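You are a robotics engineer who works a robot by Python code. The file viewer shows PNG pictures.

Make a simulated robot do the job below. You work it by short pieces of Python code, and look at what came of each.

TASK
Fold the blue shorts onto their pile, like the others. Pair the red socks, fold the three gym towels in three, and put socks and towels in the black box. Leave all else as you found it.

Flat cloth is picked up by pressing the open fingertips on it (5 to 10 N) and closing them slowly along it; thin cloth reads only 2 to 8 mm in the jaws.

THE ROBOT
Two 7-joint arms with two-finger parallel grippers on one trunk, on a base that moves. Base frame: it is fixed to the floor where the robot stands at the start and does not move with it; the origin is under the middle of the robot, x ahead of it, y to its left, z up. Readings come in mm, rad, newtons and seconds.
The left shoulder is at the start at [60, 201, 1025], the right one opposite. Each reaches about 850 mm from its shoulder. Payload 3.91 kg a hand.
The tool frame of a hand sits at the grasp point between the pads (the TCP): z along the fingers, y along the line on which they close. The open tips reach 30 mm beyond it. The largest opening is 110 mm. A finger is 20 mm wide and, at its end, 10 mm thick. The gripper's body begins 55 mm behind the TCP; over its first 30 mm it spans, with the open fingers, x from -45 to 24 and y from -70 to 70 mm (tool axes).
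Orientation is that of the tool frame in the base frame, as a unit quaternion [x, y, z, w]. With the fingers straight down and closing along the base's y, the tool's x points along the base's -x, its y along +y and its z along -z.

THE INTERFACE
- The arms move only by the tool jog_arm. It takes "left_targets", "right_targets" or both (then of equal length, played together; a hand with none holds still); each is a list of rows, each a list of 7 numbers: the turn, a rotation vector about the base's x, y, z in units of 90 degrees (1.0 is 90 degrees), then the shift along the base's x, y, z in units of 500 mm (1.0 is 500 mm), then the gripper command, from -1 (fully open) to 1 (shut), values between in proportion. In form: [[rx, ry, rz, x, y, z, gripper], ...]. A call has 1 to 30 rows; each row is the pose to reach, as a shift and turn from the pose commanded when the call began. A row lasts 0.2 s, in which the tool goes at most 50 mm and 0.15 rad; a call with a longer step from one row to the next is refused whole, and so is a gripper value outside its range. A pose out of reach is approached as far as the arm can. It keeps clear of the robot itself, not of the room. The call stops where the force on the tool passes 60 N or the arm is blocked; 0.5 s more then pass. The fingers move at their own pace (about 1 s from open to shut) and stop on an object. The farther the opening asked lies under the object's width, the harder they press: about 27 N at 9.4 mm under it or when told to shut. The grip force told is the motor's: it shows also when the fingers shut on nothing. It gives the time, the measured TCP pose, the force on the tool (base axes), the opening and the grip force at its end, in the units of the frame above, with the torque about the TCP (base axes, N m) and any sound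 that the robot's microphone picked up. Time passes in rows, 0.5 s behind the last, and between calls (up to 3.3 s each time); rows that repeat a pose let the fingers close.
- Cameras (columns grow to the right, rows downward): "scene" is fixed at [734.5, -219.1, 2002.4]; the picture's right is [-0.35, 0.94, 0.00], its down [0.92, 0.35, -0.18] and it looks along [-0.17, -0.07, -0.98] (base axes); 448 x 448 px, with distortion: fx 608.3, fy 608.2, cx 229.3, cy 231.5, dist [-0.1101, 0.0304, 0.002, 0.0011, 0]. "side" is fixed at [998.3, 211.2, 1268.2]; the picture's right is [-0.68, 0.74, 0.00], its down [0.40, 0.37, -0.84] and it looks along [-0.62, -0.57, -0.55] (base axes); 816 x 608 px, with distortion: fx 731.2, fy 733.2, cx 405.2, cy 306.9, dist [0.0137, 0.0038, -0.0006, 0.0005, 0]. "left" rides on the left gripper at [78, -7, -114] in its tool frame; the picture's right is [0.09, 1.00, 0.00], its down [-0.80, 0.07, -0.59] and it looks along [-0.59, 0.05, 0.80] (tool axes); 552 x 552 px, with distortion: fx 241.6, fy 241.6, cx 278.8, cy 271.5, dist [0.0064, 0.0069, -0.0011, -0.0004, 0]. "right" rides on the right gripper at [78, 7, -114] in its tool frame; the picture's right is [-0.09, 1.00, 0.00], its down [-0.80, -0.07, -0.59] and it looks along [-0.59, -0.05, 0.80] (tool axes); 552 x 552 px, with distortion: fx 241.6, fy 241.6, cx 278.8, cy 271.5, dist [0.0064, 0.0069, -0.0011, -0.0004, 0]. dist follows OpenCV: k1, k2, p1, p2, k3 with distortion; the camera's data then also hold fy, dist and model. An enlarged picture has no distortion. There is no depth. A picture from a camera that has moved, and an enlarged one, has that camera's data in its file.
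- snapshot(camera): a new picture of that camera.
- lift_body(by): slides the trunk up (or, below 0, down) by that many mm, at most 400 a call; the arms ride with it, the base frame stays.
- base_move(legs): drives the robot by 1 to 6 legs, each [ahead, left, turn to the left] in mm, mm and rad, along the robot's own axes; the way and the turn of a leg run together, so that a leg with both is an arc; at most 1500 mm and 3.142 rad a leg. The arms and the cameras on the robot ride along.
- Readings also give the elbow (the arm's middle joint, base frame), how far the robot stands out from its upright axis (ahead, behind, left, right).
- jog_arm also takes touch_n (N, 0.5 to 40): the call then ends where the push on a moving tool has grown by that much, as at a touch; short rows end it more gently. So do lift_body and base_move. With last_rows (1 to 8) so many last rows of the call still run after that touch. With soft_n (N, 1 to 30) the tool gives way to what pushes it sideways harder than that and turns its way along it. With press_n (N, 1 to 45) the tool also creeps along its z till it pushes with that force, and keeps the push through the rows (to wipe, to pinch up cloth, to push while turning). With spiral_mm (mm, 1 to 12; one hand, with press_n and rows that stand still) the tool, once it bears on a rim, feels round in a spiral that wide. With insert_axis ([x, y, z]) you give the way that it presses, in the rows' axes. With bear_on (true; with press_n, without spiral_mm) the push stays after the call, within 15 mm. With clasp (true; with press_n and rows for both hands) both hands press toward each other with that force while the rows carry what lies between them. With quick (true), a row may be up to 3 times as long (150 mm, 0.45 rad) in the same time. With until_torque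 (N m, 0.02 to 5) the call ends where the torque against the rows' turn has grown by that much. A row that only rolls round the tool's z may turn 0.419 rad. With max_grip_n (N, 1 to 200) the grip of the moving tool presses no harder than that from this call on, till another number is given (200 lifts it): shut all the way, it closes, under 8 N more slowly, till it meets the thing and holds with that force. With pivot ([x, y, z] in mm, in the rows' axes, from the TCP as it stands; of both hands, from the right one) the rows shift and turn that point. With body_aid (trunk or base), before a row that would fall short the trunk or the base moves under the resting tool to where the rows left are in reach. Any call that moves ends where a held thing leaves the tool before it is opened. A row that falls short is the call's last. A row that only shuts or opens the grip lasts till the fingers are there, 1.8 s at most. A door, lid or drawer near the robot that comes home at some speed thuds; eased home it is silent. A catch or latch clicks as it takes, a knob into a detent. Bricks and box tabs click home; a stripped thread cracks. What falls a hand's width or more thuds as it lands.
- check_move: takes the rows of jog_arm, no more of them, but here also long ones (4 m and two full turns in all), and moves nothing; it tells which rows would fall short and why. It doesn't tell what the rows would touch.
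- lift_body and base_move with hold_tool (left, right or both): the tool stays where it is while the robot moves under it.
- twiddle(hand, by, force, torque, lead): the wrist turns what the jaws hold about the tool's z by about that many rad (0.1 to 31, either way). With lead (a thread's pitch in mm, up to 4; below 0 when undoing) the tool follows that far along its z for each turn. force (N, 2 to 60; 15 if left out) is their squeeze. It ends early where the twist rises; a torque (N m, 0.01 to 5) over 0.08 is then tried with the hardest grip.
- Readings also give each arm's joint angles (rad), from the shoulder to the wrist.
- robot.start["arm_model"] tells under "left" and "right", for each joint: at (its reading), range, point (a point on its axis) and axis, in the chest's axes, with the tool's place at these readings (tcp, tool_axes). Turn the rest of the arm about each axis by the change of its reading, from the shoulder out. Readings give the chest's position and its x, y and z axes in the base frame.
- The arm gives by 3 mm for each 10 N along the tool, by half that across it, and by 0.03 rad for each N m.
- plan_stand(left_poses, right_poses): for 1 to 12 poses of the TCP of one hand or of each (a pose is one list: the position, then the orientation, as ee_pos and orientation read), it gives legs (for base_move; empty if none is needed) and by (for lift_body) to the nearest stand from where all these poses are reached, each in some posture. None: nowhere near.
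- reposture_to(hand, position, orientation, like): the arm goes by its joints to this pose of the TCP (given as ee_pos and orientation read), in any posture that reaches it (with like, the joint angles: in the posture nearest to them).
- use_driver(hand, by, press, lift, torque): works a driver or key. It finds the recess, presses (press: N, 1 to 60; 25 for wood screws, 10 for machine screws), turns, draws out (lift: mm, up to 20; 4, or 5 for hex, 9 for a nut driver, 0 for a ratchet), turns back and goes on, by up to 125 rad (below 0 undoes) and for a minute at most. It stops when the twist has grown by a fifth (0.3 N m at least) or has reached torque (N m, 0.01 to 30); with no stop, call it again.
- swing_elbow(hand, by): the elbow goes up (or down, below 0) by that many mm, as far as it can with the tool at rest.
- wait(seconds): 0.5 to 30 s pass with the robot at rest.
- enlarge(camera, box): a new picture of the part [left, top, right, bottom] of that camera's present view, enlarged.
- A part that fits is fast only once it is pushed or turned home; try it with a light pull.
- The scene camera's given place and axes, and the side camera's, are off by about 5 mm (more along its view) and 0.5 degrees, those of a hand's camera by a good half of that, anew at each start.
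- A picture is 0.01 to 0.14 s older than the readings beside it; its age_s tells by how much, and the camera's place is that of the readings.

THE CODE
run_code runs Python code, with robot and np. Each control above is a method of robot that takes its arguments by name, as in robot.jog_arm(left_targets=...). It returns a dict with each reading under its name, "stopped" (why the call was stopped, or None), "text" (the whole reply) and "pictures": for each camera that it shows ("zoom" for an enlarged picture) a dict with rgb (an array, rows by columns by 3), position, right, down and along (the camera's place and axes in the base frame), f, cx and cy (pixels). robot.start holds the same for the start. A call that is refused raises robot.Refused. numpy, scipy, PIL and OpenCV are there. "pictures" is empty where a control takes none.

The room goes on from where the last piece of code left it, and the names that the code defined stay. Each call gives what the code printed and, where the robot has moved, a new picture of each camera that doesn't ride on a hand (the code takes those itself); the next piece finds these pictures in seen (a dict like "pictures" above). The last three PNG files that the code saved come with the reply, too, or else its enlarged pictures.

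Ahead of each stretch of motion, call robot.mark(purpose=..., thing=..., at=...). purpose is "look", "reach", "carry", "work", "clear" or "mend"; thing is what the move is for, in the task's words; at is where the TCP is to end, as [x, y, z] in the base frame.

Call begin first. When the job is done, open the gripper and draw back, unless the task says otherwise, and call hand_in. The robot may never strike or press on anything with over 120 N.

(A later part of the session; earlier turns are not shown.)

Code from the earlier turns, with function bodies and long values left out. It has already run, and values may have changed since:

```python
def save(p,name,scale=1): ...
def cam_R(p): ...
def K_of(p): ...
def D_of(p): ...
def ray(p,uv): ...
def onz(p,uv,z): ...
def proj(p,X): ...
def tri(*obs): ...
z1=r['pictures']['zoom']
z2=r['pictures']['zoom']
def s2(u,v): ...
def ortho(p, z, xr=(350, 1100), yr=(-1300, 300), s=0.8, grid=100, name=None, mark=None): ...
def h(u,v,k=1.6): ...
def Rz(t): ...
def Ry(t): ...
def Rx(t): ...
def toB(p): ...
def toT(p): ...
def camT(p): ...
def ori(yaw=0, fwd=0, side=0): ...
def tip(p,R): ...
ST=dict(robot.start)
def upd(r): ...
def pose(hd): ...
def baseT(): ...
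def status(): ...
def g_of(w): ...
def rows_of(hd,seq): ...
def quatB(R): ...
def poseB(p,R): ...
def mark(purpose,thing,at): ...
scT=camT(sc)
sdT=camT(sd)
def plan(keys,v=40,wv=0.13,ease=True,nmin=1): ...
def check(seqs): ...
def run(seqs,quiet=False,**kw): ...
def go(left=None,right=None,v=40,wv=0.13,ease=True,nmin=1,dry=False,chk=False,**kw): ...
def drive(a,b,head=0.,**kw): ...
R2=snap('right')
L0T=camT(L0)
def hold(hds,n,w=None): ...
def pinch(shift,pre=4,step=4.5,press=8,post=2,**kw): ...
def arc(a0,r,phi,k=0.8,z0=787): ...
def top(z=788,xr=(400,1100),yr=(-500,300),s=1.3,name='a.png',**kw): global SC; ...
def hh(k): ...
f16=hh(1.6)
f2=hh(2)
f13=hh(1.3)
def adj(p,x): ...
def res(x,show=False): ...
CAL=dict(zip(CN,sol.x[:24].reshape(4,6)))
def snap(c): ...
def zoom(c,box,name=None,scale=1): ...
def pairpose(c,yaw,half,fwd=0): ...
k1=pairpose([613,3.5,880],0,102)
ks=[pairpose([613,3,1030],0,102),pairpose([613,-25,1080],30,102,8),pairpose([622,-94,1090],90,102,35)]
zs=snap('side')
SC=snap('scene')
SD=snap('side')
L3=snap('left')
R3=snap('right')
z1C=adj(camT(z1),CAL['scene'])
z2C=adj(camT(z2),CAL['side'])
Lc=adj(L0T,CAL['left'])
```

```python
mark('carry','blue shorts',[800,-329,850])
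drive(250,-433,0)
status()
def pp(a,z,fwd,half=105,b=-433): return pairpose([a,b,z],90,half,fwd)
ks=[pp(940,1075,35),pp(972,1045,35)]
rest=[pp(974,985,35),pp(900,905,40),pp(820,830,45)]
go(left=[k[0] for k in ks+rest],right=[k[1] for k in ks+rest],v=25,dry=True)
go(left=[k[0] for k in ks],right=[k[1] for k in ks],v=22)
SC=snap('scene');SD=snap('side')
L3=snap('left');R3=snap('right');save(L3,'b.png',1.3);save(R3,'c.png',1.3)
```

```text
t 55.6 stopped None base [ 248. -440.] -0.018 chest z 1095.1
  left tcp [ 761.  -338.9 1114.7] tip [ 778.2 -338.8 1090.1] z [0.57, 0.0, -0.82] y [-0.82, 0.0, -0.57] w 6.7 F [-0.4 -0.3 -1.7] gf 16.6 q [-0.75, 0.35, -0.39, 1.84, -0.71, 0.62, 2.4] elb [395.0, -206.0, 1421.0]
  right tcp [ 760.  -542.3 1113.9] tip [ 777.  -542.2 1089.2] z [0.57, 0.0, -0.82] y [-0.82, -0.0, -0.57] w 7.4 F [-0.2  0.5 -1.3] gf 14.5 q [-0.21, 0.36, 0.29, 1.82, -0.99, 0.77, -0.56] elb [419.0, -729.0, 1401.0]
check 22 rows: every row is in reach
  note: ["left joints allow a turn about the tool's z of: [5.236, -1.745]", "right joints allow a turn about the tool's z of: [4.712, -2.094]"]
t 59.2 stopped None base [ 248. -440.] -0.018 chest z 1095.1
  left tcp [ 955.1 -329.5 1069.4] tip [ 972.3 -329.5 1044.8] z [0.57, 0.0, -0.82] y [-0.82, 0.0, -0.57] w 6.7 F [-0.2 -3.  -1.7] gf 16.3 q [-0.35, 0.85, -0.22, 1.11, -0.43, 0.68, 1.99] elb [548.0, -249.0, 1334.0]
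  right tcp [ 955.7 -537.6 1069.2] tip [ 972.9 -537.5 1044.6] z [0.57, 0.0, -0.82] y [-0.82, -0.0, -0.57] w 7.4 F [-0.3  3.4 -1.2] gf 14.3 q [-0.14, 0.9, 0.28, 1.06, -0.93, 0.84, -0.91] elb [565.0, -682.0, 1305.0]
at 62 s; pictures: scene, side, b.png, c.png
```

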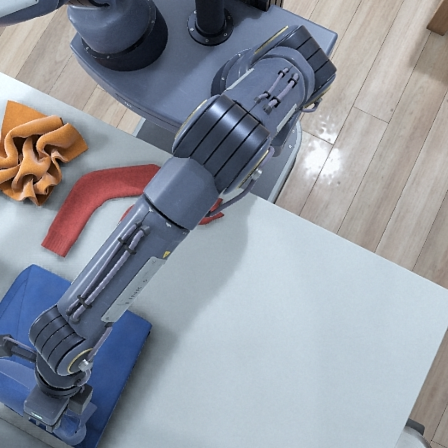

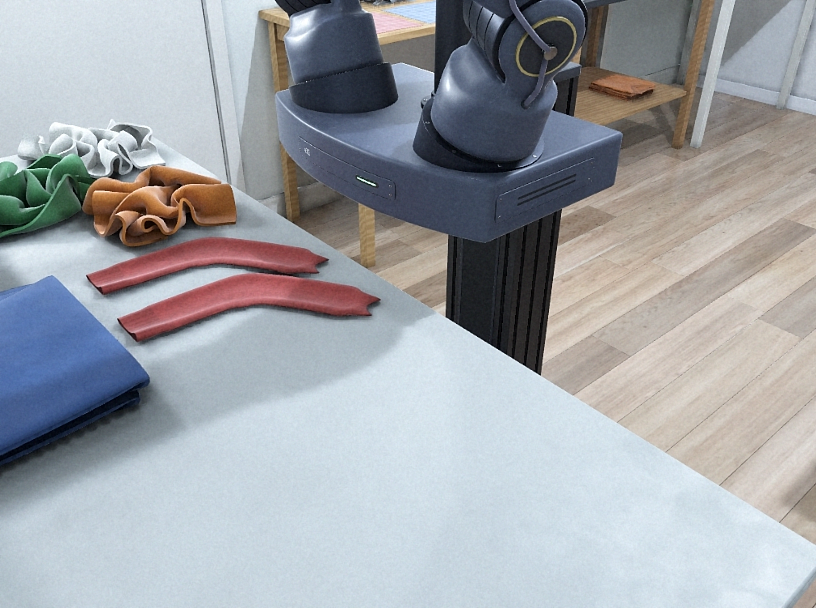

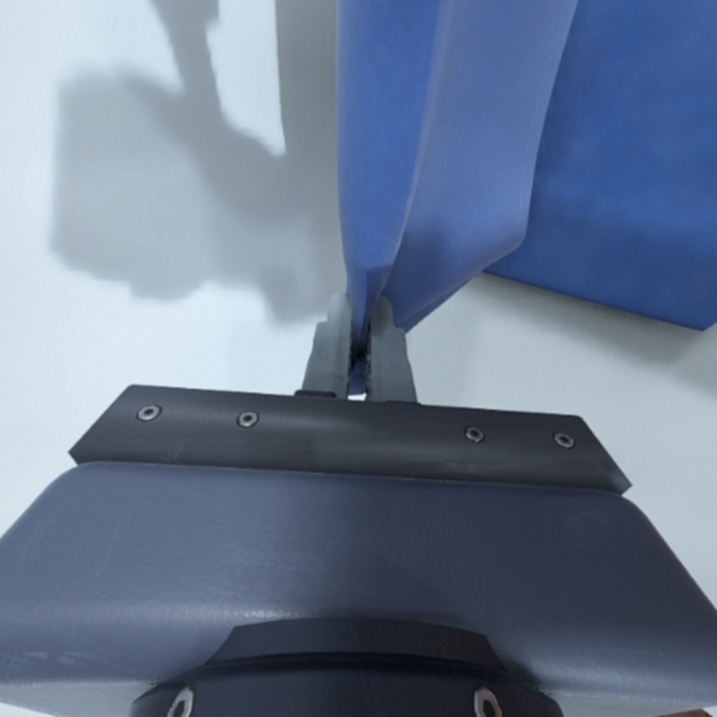

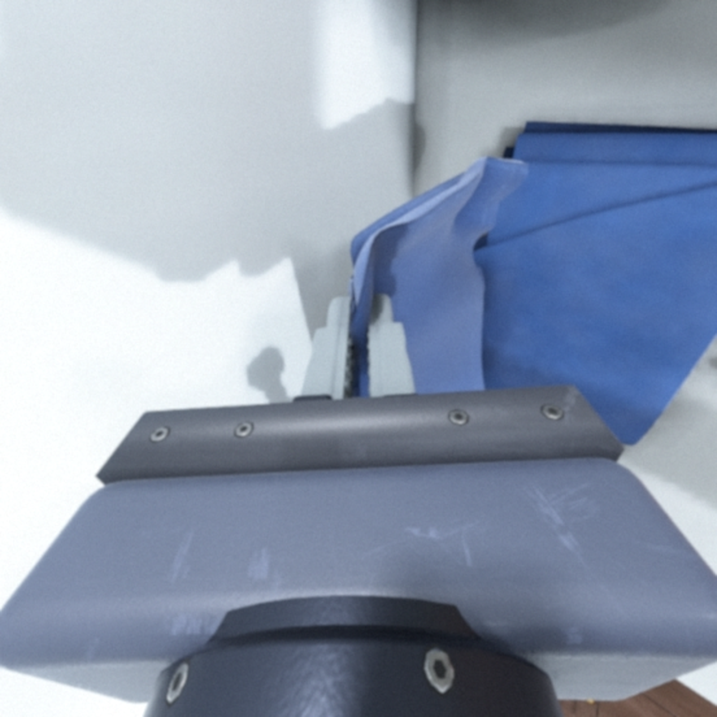

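```python
def shifted(p,d):
    q=dict(p);q['position']=np.array(p['position'])+d;return q
d=np.array([972.3,-329.5,1044.8])-np.array([622.7,7.5,1089.8])
print('hem left corner now',tri((L3,f13(526,245)),(shifted(SD,d),(519,379))))
print(onz(R3,[f13(522,162),f13(487,156),f13(352,245)],870))
mark('work','blue shorts',[800,-329,850])
k=pp(976,985,35,104)
go(left=[k[0]],right=[k[1]],v=12)
zc=zoom('scene',[0,290,158,448],'a.png',2)
L3=snap('left');R3=snap('right');save(L3,'b.png',1.3);save(R3,'c.png',1.3)
```

```text
hem left corner now (array([ 932.4, -326.5,  839. ]), [2.6, 2.6])
[[ 947.  -581.6  870. ]
 [ 972.9 -586.1  870. ]
 [1114.5 -502.5  870. ]]
  note: ["left joints allow a turn about the tool's z of: [5.411, -1.745]", "right joints allow a turn about the tool's z of: [4.887, -2.269]"]
t 63.2 stopped None base [ 248. -440.] -0.018 chest z 1095.1
  left tcp [ 959.2 -328.5 1009.7] tip [ 976.5 -328.7  985.2] z [0.58, -0.0, -0.82] y [-0.82, -0.01, -0.58] w 6.7 F [-0.6 -3.1 -1.2] gf 16.3 q [-0.33, 0.93, -0.26, 1.17, -0.43, 0.54, 2.03] elb [565.0, -257.0, 1315.0]
  right tcp [ 958.  -536.6 1009.4] tip [ 975.2 -536.7  984.9] z [0.58, -0.0, -0.82] y [-0.82, -0.0, -0.58] w 7.4 F [-0.3  2.6 -0.6] gf 14.5 q [-0.14, 0.97, 0.21, 1.12, -0.99, 0.71, -0.81] elb [579.0, -674.0, 1288.0]
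at 63 s; pictures: scene, side, a.png, b.png, c.png
```

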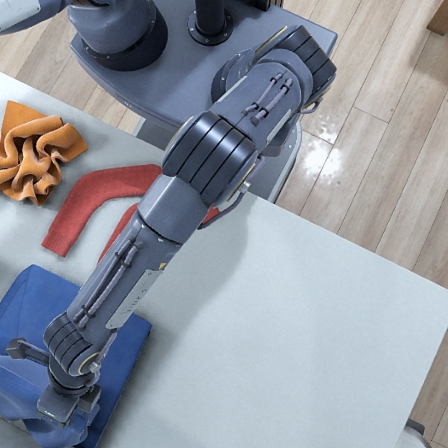

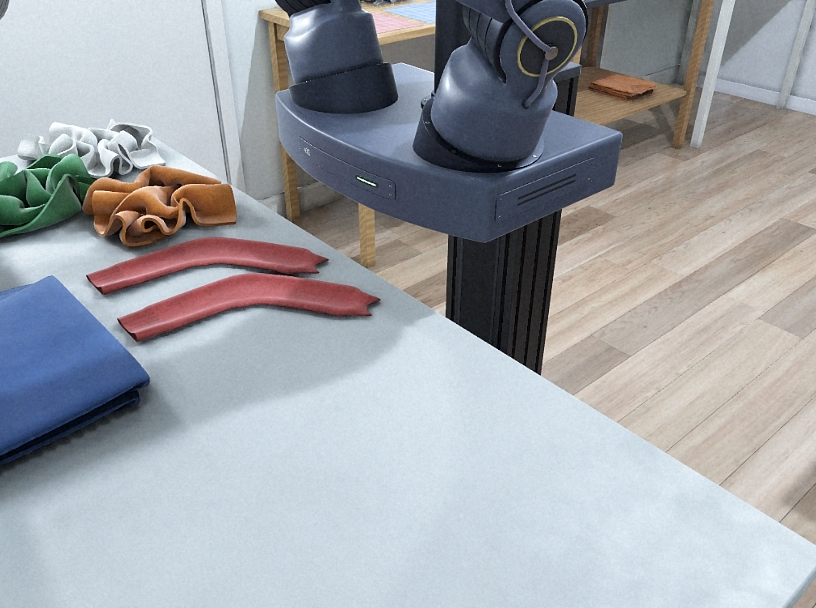

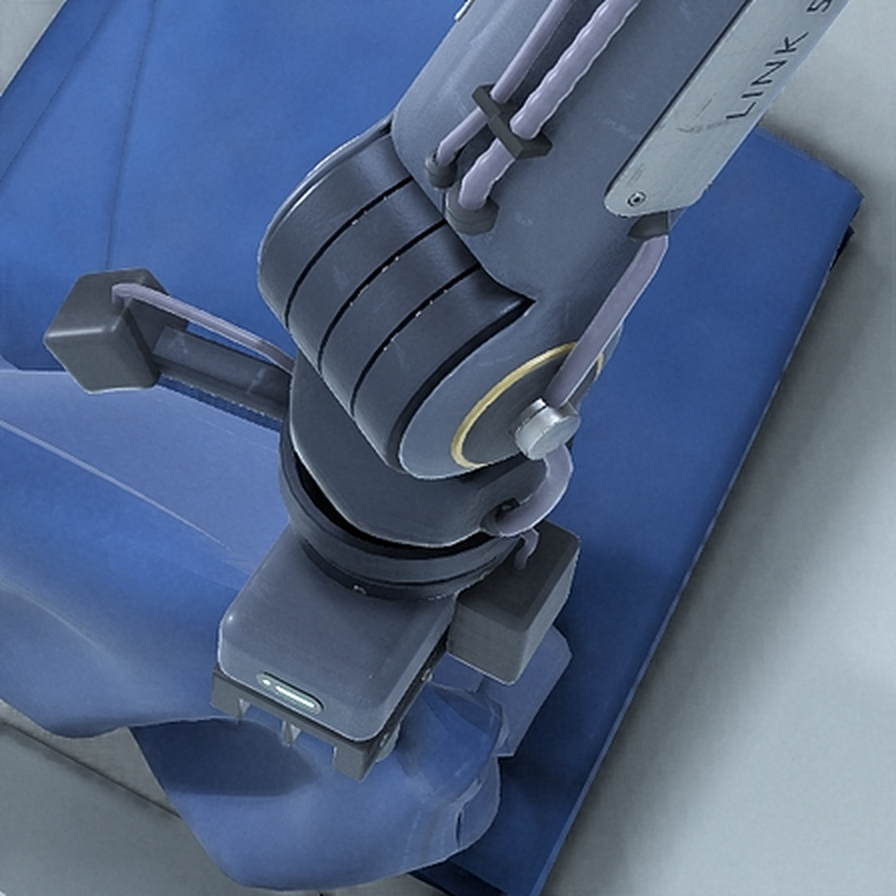

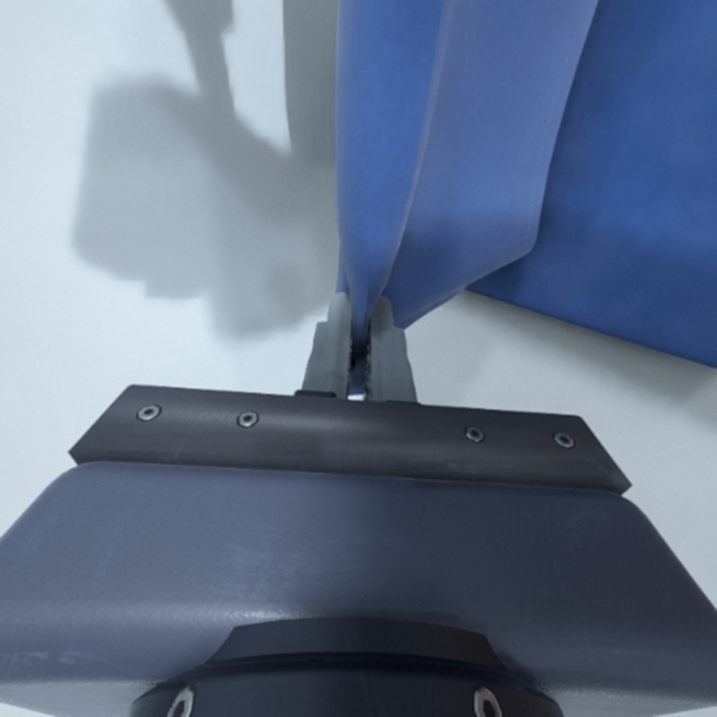

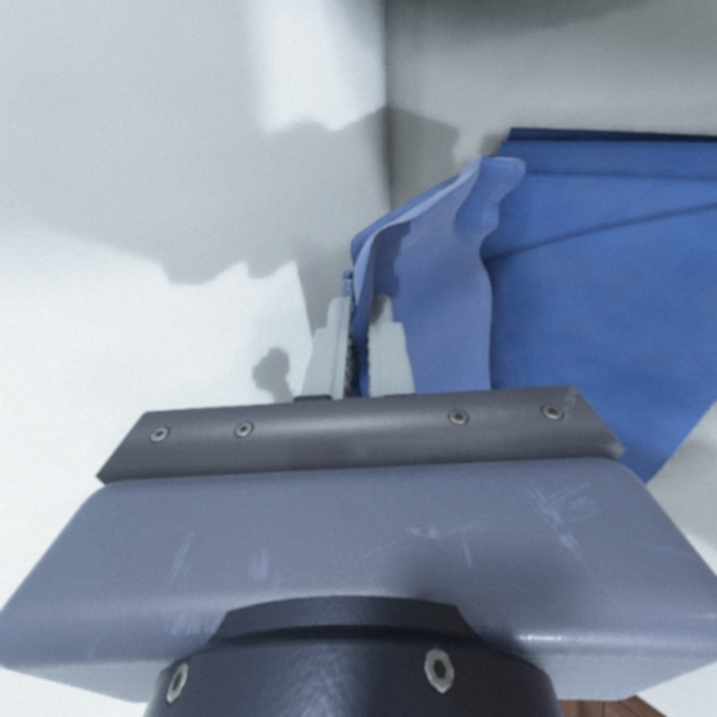

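```python
print(tri((zc,f2(572,655)),(L3,f13(534,250))))
print(tri((zc,f2(510,755)),(L3,f13(470,287))))
for z in(806,820,835): print(z,onz(L3,[f13(534,250),f13(545,180),f13(597,5)],z).round().tolist(),onz(R3,[f13(524,168),f13(497,215),f13(485,255),f13(490,380)],z).round().tolist())
print(onz(zc,[f2(130,728),f2(240,880),f2(400,872)],815))
zl=zoom('left',[240,0,552,312],'a.png',1.6)
zr=zoom('right',[230,80,470,320],'b.png',1.6)
```

```text
(array([ 953.3, -319.4,  770.5]), [22.1, 22.1])
(array([ 977.5, -305.3,  855.7]), [19.1, 19.1])
806 [[928.0, -334.0, 806.0], [940.0, -383.0, 806.0], [950.0, -471.0, 806.0]] [[948.0, -577.0, 806.0], [962.0, -543.0, 806.0], [968.0, -509.0, 806.0], [942.0, -368.0, 806.0]]
820 [[927.0, -337.0, 820.0], [938.0, -384.0, 820.0], [947.0, -468.0, 820.0]] [[945.0, -579.0, 820.0], [959.0, -547.0, 820.0], [964.0, -514.0, 820.0], [940.0, -380.0, 820.0]]
835 [[925.0, -341.0, 835.0], [936.0, -385.0, 835.0], [945.0, -465.0, 835.0]] [[942.0, -581.0, 835.0], [955.0, -551.0, 835.0], [959.0, -520.0, 835.0], [937.0, -393.0, 835.0]]
[[1055.  -434.3  815. ]
 [1082.1 -375.9  815. ]
 [1056.  -328.   815. ]]
at 63 s; pictures: a.png, b.png
```

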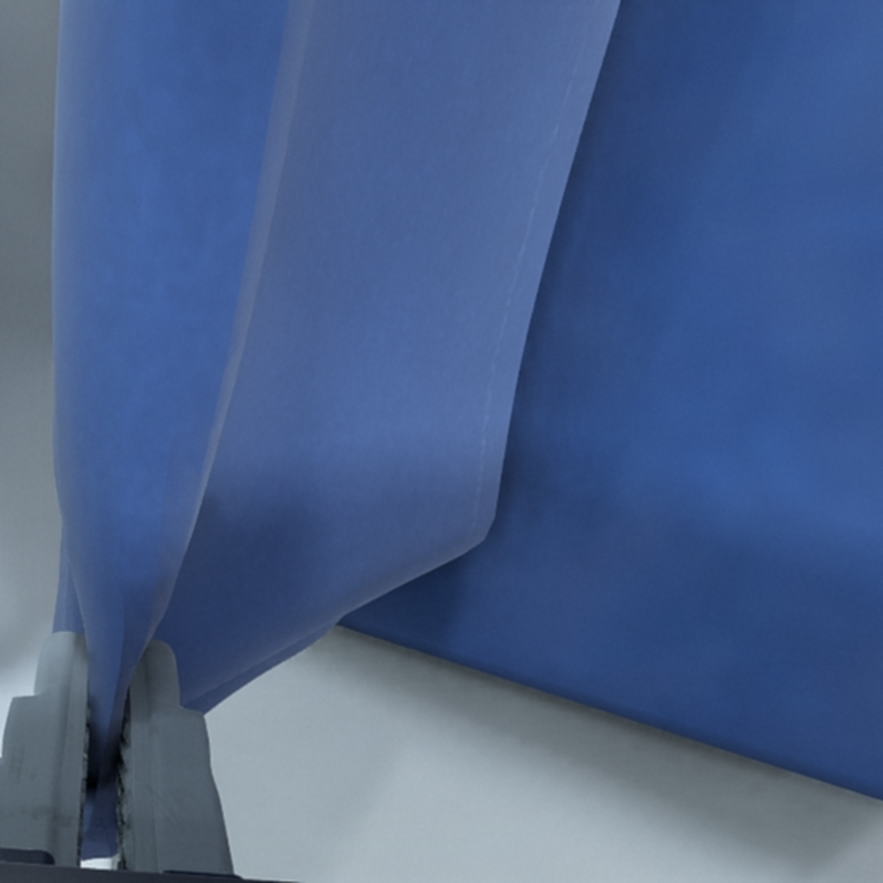

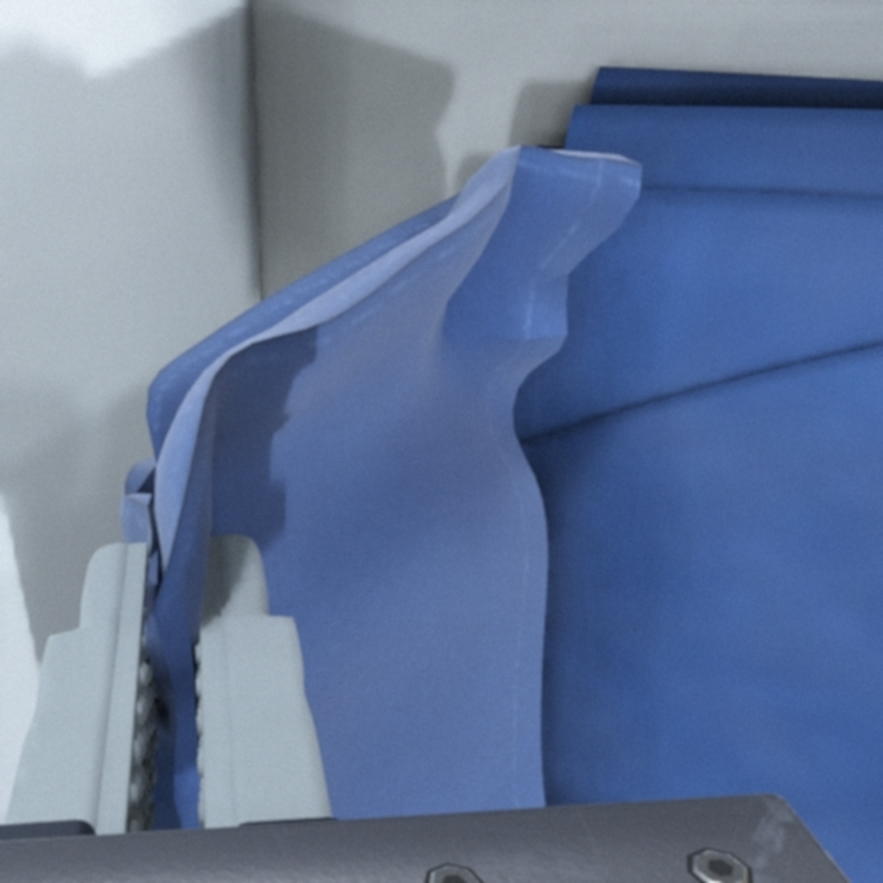

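```python
ks=[pp(1018,984,35,104),pp(1015,962,35,104),pp(960,950,37,104),pp(895,900,40,104)]
go(left=[k[0] for k in ks],right=[k[1] for k in ks],v=16)
zc=zoom('scene',[0,260,188,448],'a.png',2)
L3=snap('left');R3=snap('right');save(L3,'b.png',1.3);save(R3,'c.png',1.3)
```

```text
note: ["left joints allow a turn about the tool's z of: [6.283, -4.014]", "right joints allow a turn about the tool's z of: [2.967, -3.142]"]
t 67.2 stopped None base [ 248. -440.] -0.018 chest z 1095.1
  left tcp [ 875.9 -329.3  922.8] tip [ 895.1 -329.   899.8] z [0.64, 0.01, -0.77] y [-0.77, 0.0, -0.64] w 6.7 F [-0.2 -2.9 -0.7] gf 16.0 q [-0.61, 1.0, -0.64, 1.65, -0.46, -0.0, 2.31] elb [542.0, -333.0, 1321.0]
  right tcp [ 876.3 -537.3  923.4] tip [ 895.5 -537.2  900.3] z [0.64, 0.01, -0.77] y [-0.77, 0.0, -0.64] w 7.4 F [-0.3  2.8 -1.2] gf 14.7 q [-0.39, 0.94, -0.25, 1.61, -1.59, 0.25, 0.11] elb [555.0, -616.0, 1320.0]
at 67 s; pictures: scene, side, a.png, b.png, c.png
```

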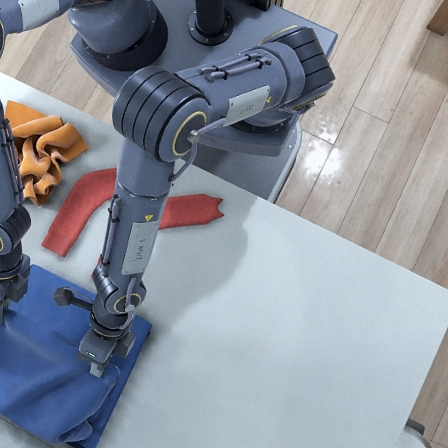

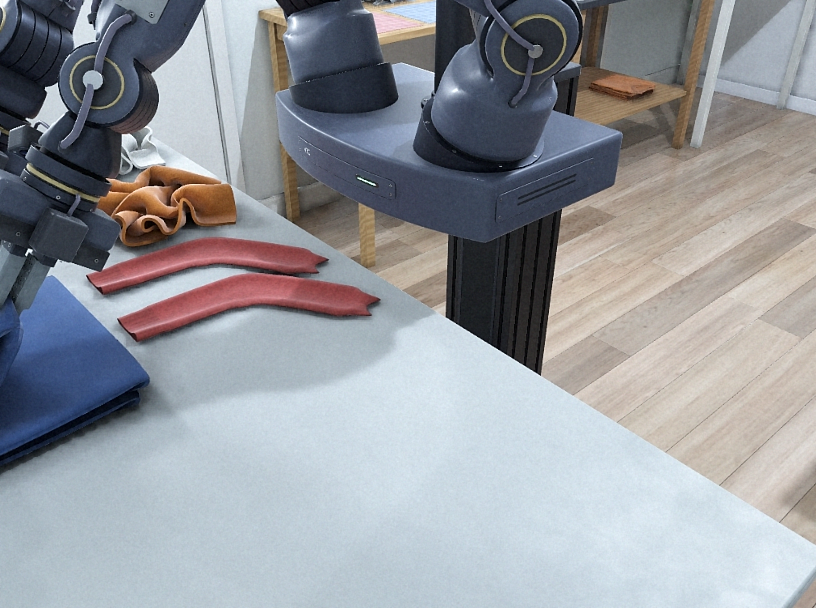

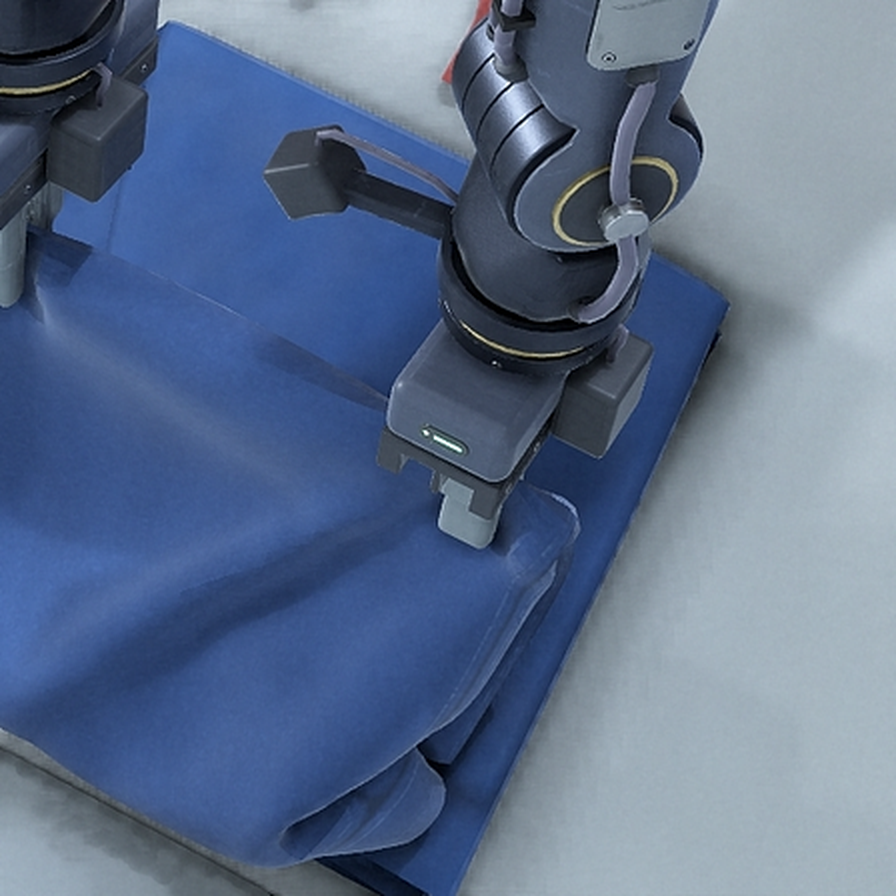

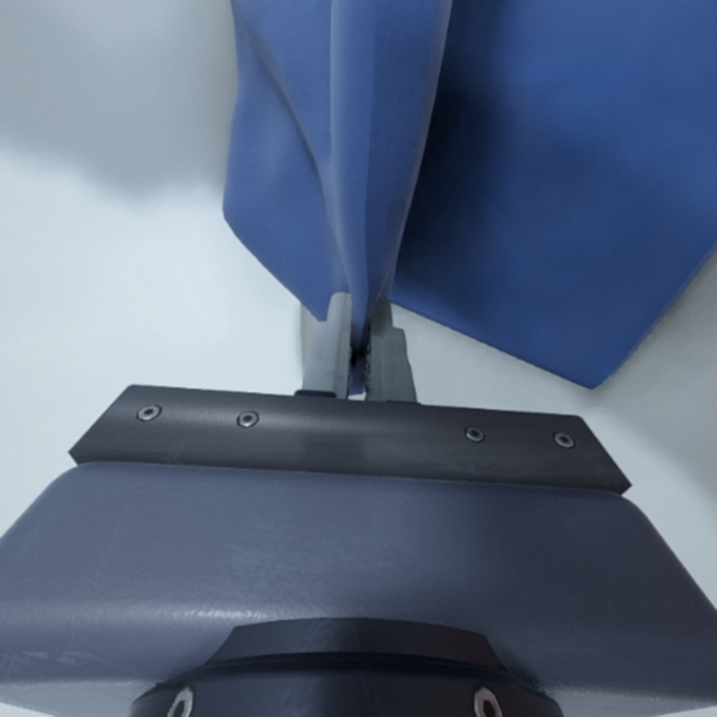

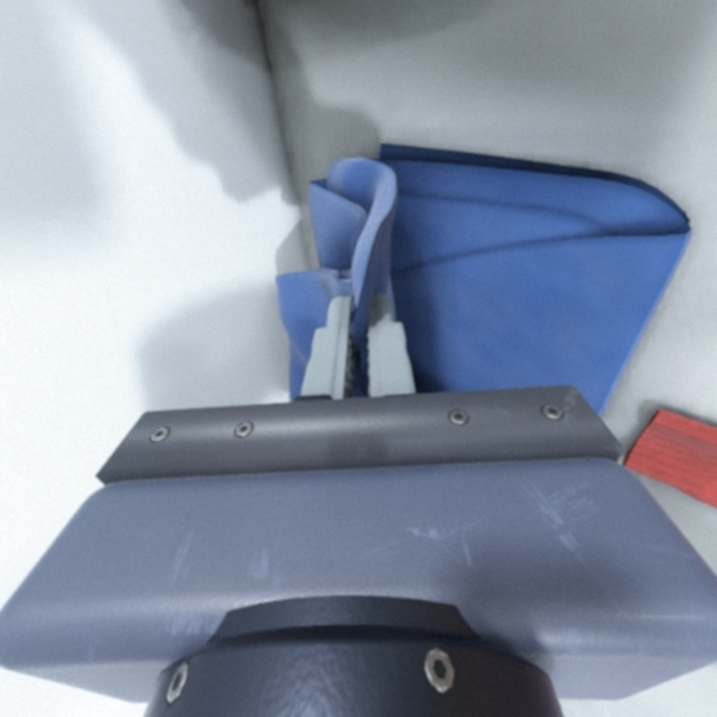

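```python
ks=[pp(850,872,43,104),pp(818,842,45,104)]
go(left=[k[0] for k in ks],right=[k[1] for k in ks],v=14)
zc=zoom('scene',[0,260,188,448],'a.png',2)
L3=snap('left');R3=snap('right');save(L3,'b.png',1.3);save(R3,'c.png',1.3)
```

```text
note: ["left joints allow a turn about the tool's z of: [6.283, -3.665]", "right joints allow a turn about the tool's z of: [3.491, -1.396]"]
t 69.3 stopped None base [ 248. -440.] -0.018 chest z 1095.9
  left tcp [ 796.3 -329.   863.5] tip [ 817.6 -329.1  842.3] z [0.71, -0.01, -0.71] y [-0.71, 0.0, -0.71] w 6.7 F [ 0.1 -2.5 -0.7] gf 16.2 q [-0.83, 1.26, -0.87, 1.96, -0.22, -0.48, 2.38] elb [522.0, -432.0, 1275.0]
  right tcp [ 797.  -537.4  863.2] tip [ 818.3 -537.5  842.1] z [0.71, -0.0, -0.7] y [-0.7, 0.0, -0.71] w 7.4 F [-0.   2.3 -0.7] gf 14.5 q [-0.2, 1.0, 0.02, 1.92, -2.47, 0.68, 0.89] elb [581.0, -657.0, 1288.0]
at 70 s; pictures: scene, side, a.png, b.png, c.png
```

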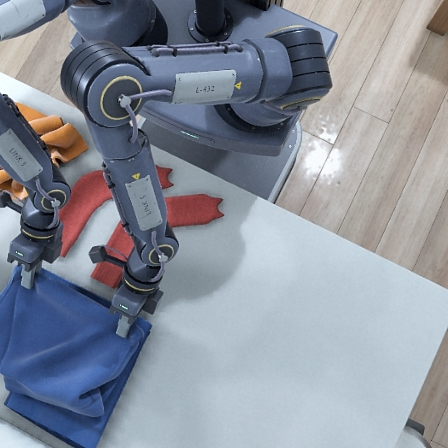

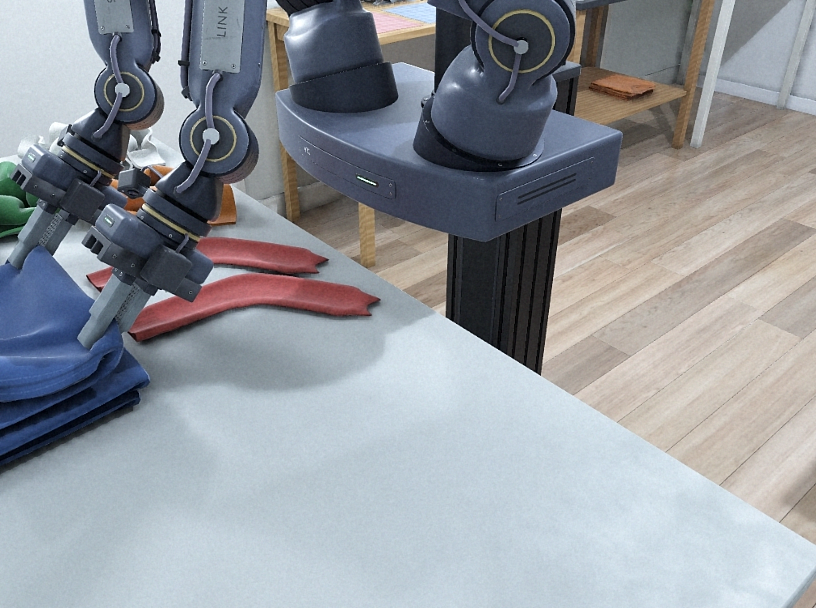

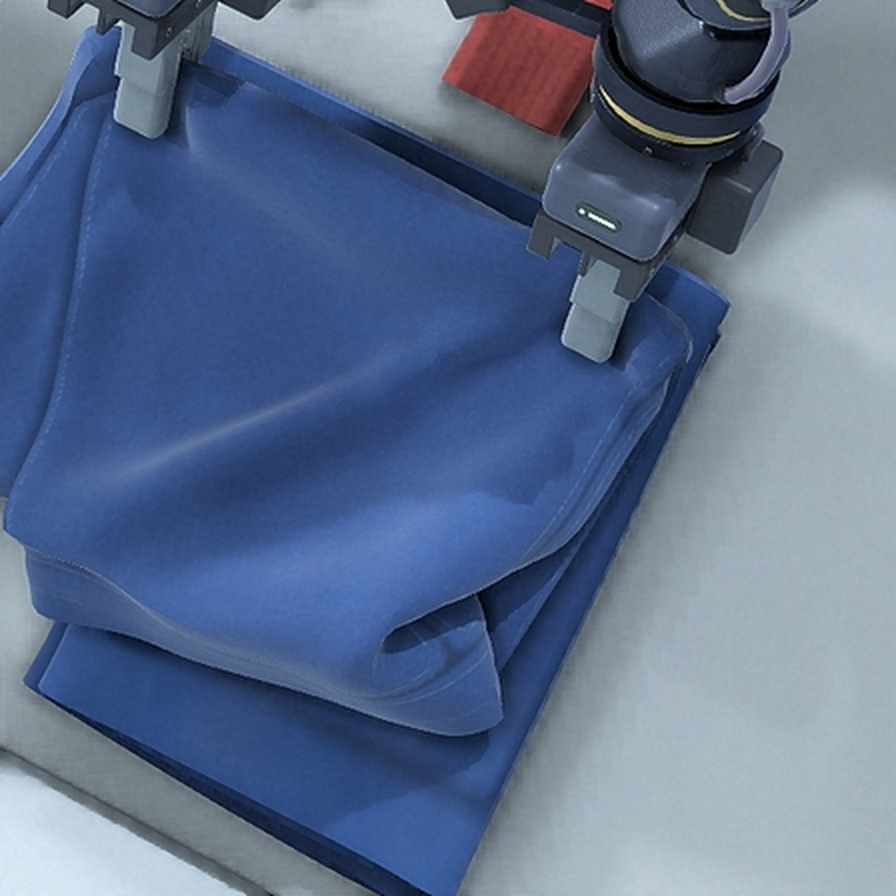

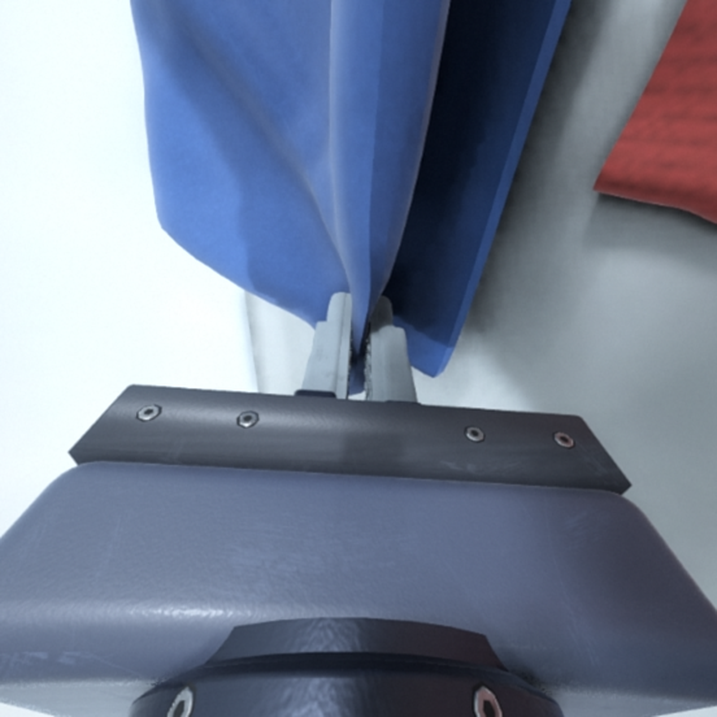

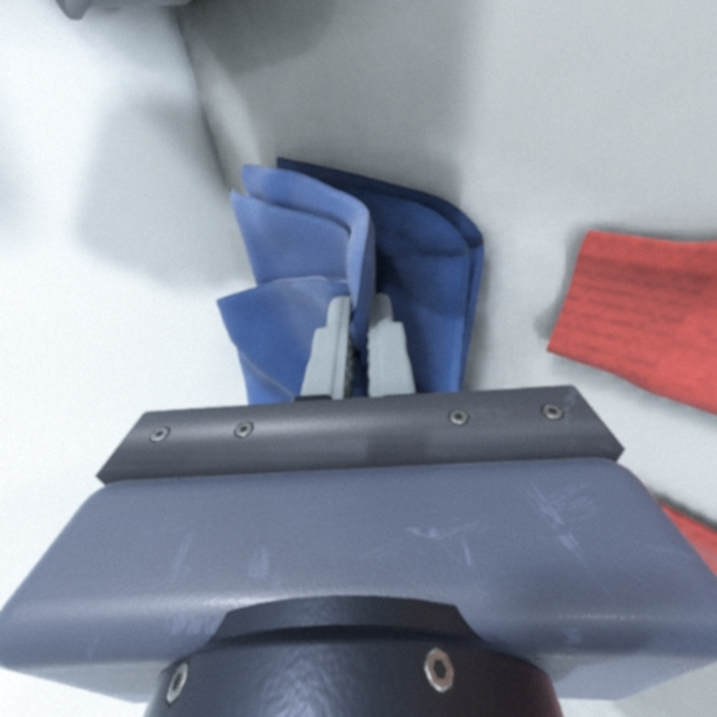

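```python
k=pp(818,832,45,102.5)
go(left=[k[0]],right=[k[1]],v=6)
pl,Rl=pose('left');pr,Rr=pose('right');zt=Rl[:,2]
mark('clear','blue shorts',pl-zt*90)
def rel(p,R): return [(p,R,14),(p+[0,0,1],R,24),(p+[0,0,1],R,28),(p-zt*10+[0,0,1],R,28),(p-zt*28+[0,0,0],R,28),(p-zt*48,R,30),(p-zt*66+[0,0,8],R,34),(p-zt*80+[0,0,20],R,38),(p-zt*85+[0,0,28],R,40)]
run({'left':rel(pl,Rl),'right':rel(pr,Rr)})
zc=zoom('scene',[0,260,188,448],'a.png',2)
zs=zoom('side',[0,230,260,490],'b.png',1.3)
R3=snap('right');save(R3,'c.png',1.3)
```

```text
note: ["left joints allow a turn about the tool's z of: [6.283, -3.665]", "right joints allow a turn about the tool's z of: [3.491, -1.222]"]
t 71.1 stopped None base [ 248. -440.] -0.018 chest z 1095.3
  left tcp [ 796.5 -330.1  853.4] tip [ 817.7 -330.   832.2] z [0.71, 0.0, -0.71] y [-0.71, -0.0, -0.71] w 6.7 F [-0.6  0.1 -0.3] gf 16.3 q [-0.83, 1.29, -0.86, 1.95, -0.2, -0.49, 2.38] elb [526.0, -436.0, 1265.0]
  right tcp [ 796.4 -535.9  853.3] tip [ 817.7 -535.9  832.2] z [0.71, -0.0, -0.7] y [-0.7, -0.0, -0.71] w 7.4 F [-0.7 -0.2 -0.3] gf 14.1 q [-0.2, 1.02, 0.0, 1.92, -2.5, 0.68, 0.93] elb [585.0, -652.0, 1281.0]
  note: ["left joints allow a turn about the tool's z of: [1.92, -3.665]", "right joints allow a turn about the tool's z of: [3.665, -2.269]"]
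t 74.4 stopped None base [ 248. -440.] -0.018 chest z 1095.4
  left tcp [ 735.8 -330.2  941.2] tip [ 757.  -330.2  919.9] z [0.7, 0.0, -0.71] y [-0.71, 0.0, -0.7] w 40.7 F [-0.8  0.1 -0.3] gf 0.1 q [-1.07, 1.01, -0.98, 2.2, -0.28, -0.39, 2.37] elb [445.0, -415.0, 1350.0]
  right tcp [ 736.  -535.3  940.7] tip [ 757.2 -535.3  919.4] z [0.71, -0.0, -0.71] y [-0.71, -0.0, -0.71] w 41.1 F [-0.3 -0.  -0.4] gf 0.0 q [-0.33, 0.72, 0.01, 2.17, -2.28, 0.65, 0.82] elb [513.0, -665.0, 1360.0]
at 74 s; pictures: scene, side, a.png, b.png, c.png
```

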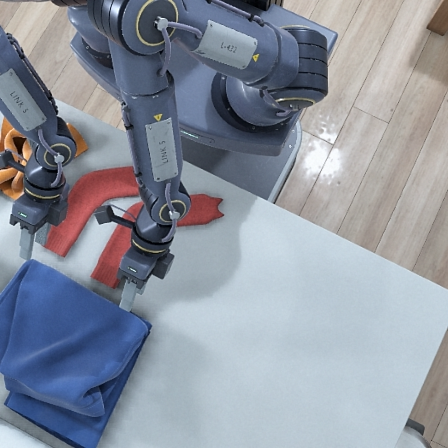

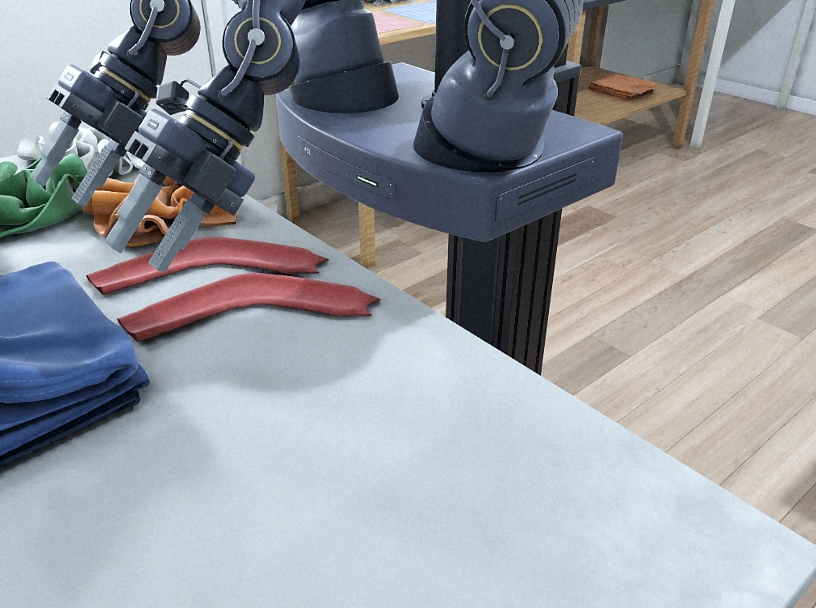

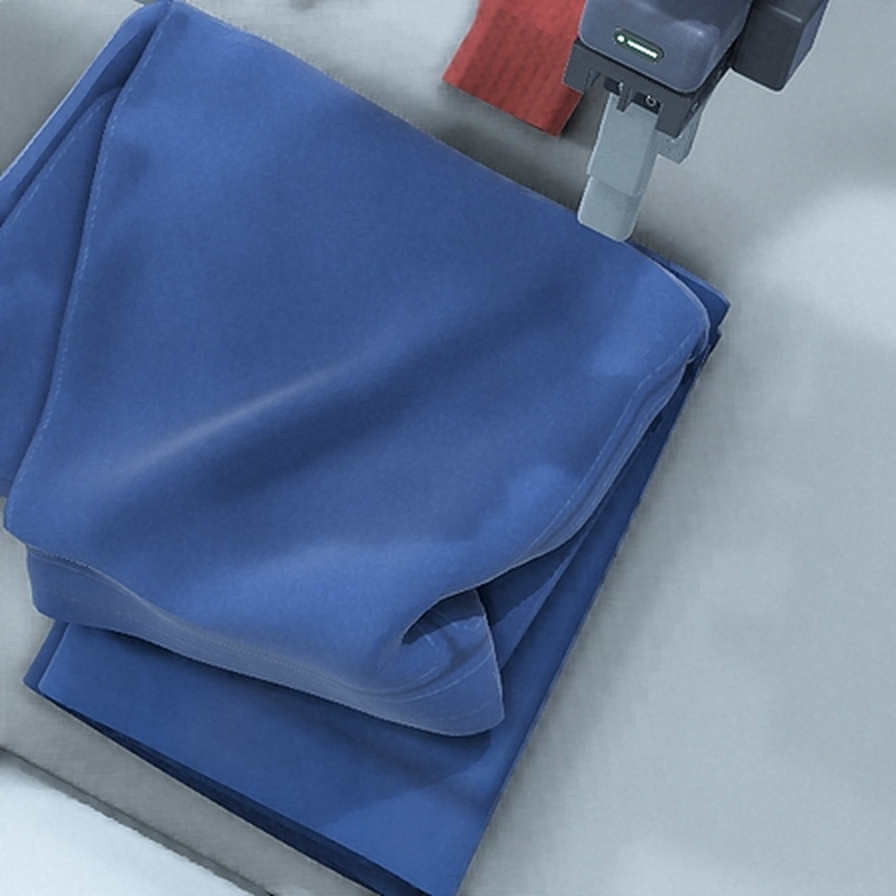

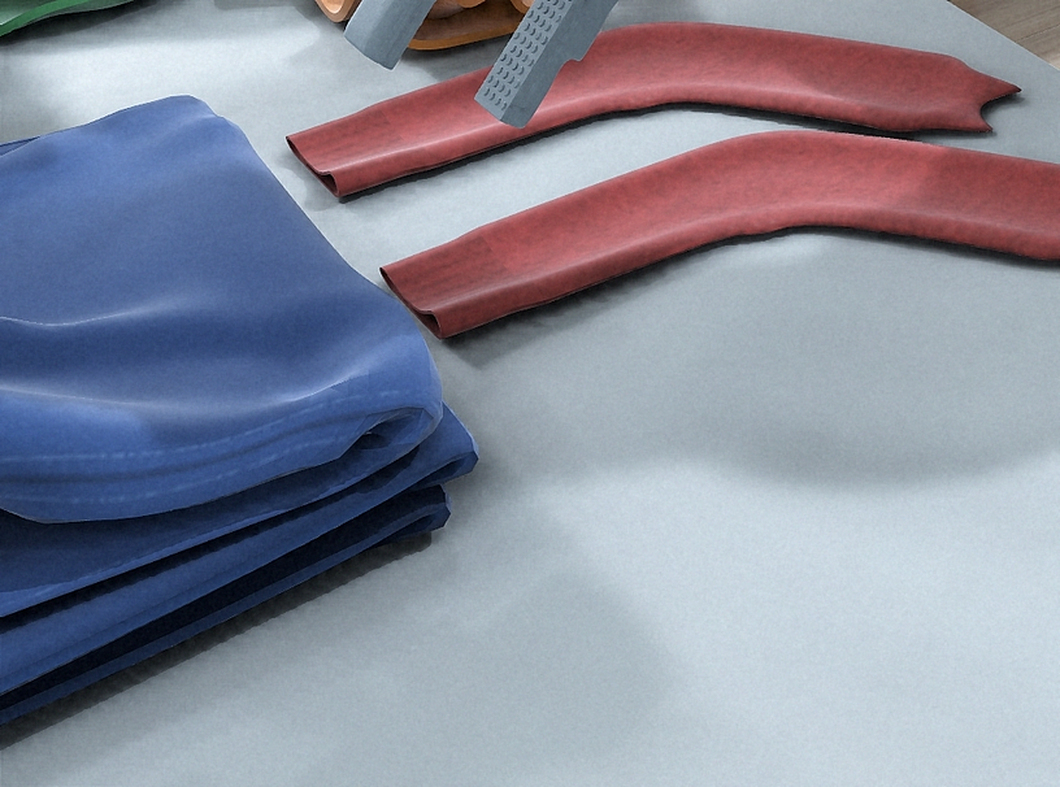

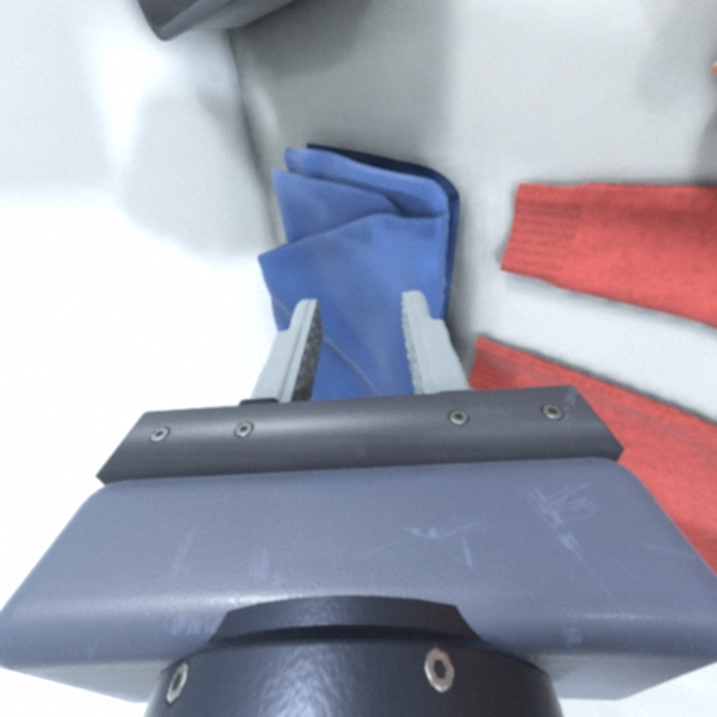

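```python
zr=zoom('right',[150,90,400,340],'b.png',1.8)
zc2=zoom('scene',[0,340,130,448],'c.png',2.2)
ortho(zc,825,xr=(750,1100),yr=(-620,-240),s=2.5,grid=50,name='a.png')
print(tri((zc,f2(6,530)),(R3,f13(258,256))))
```

```text
(array([ 987.4, -503.5,  859.9]), [0.9, 0.9])
at 74 s; pictures: b.png, c.png, a.png
```

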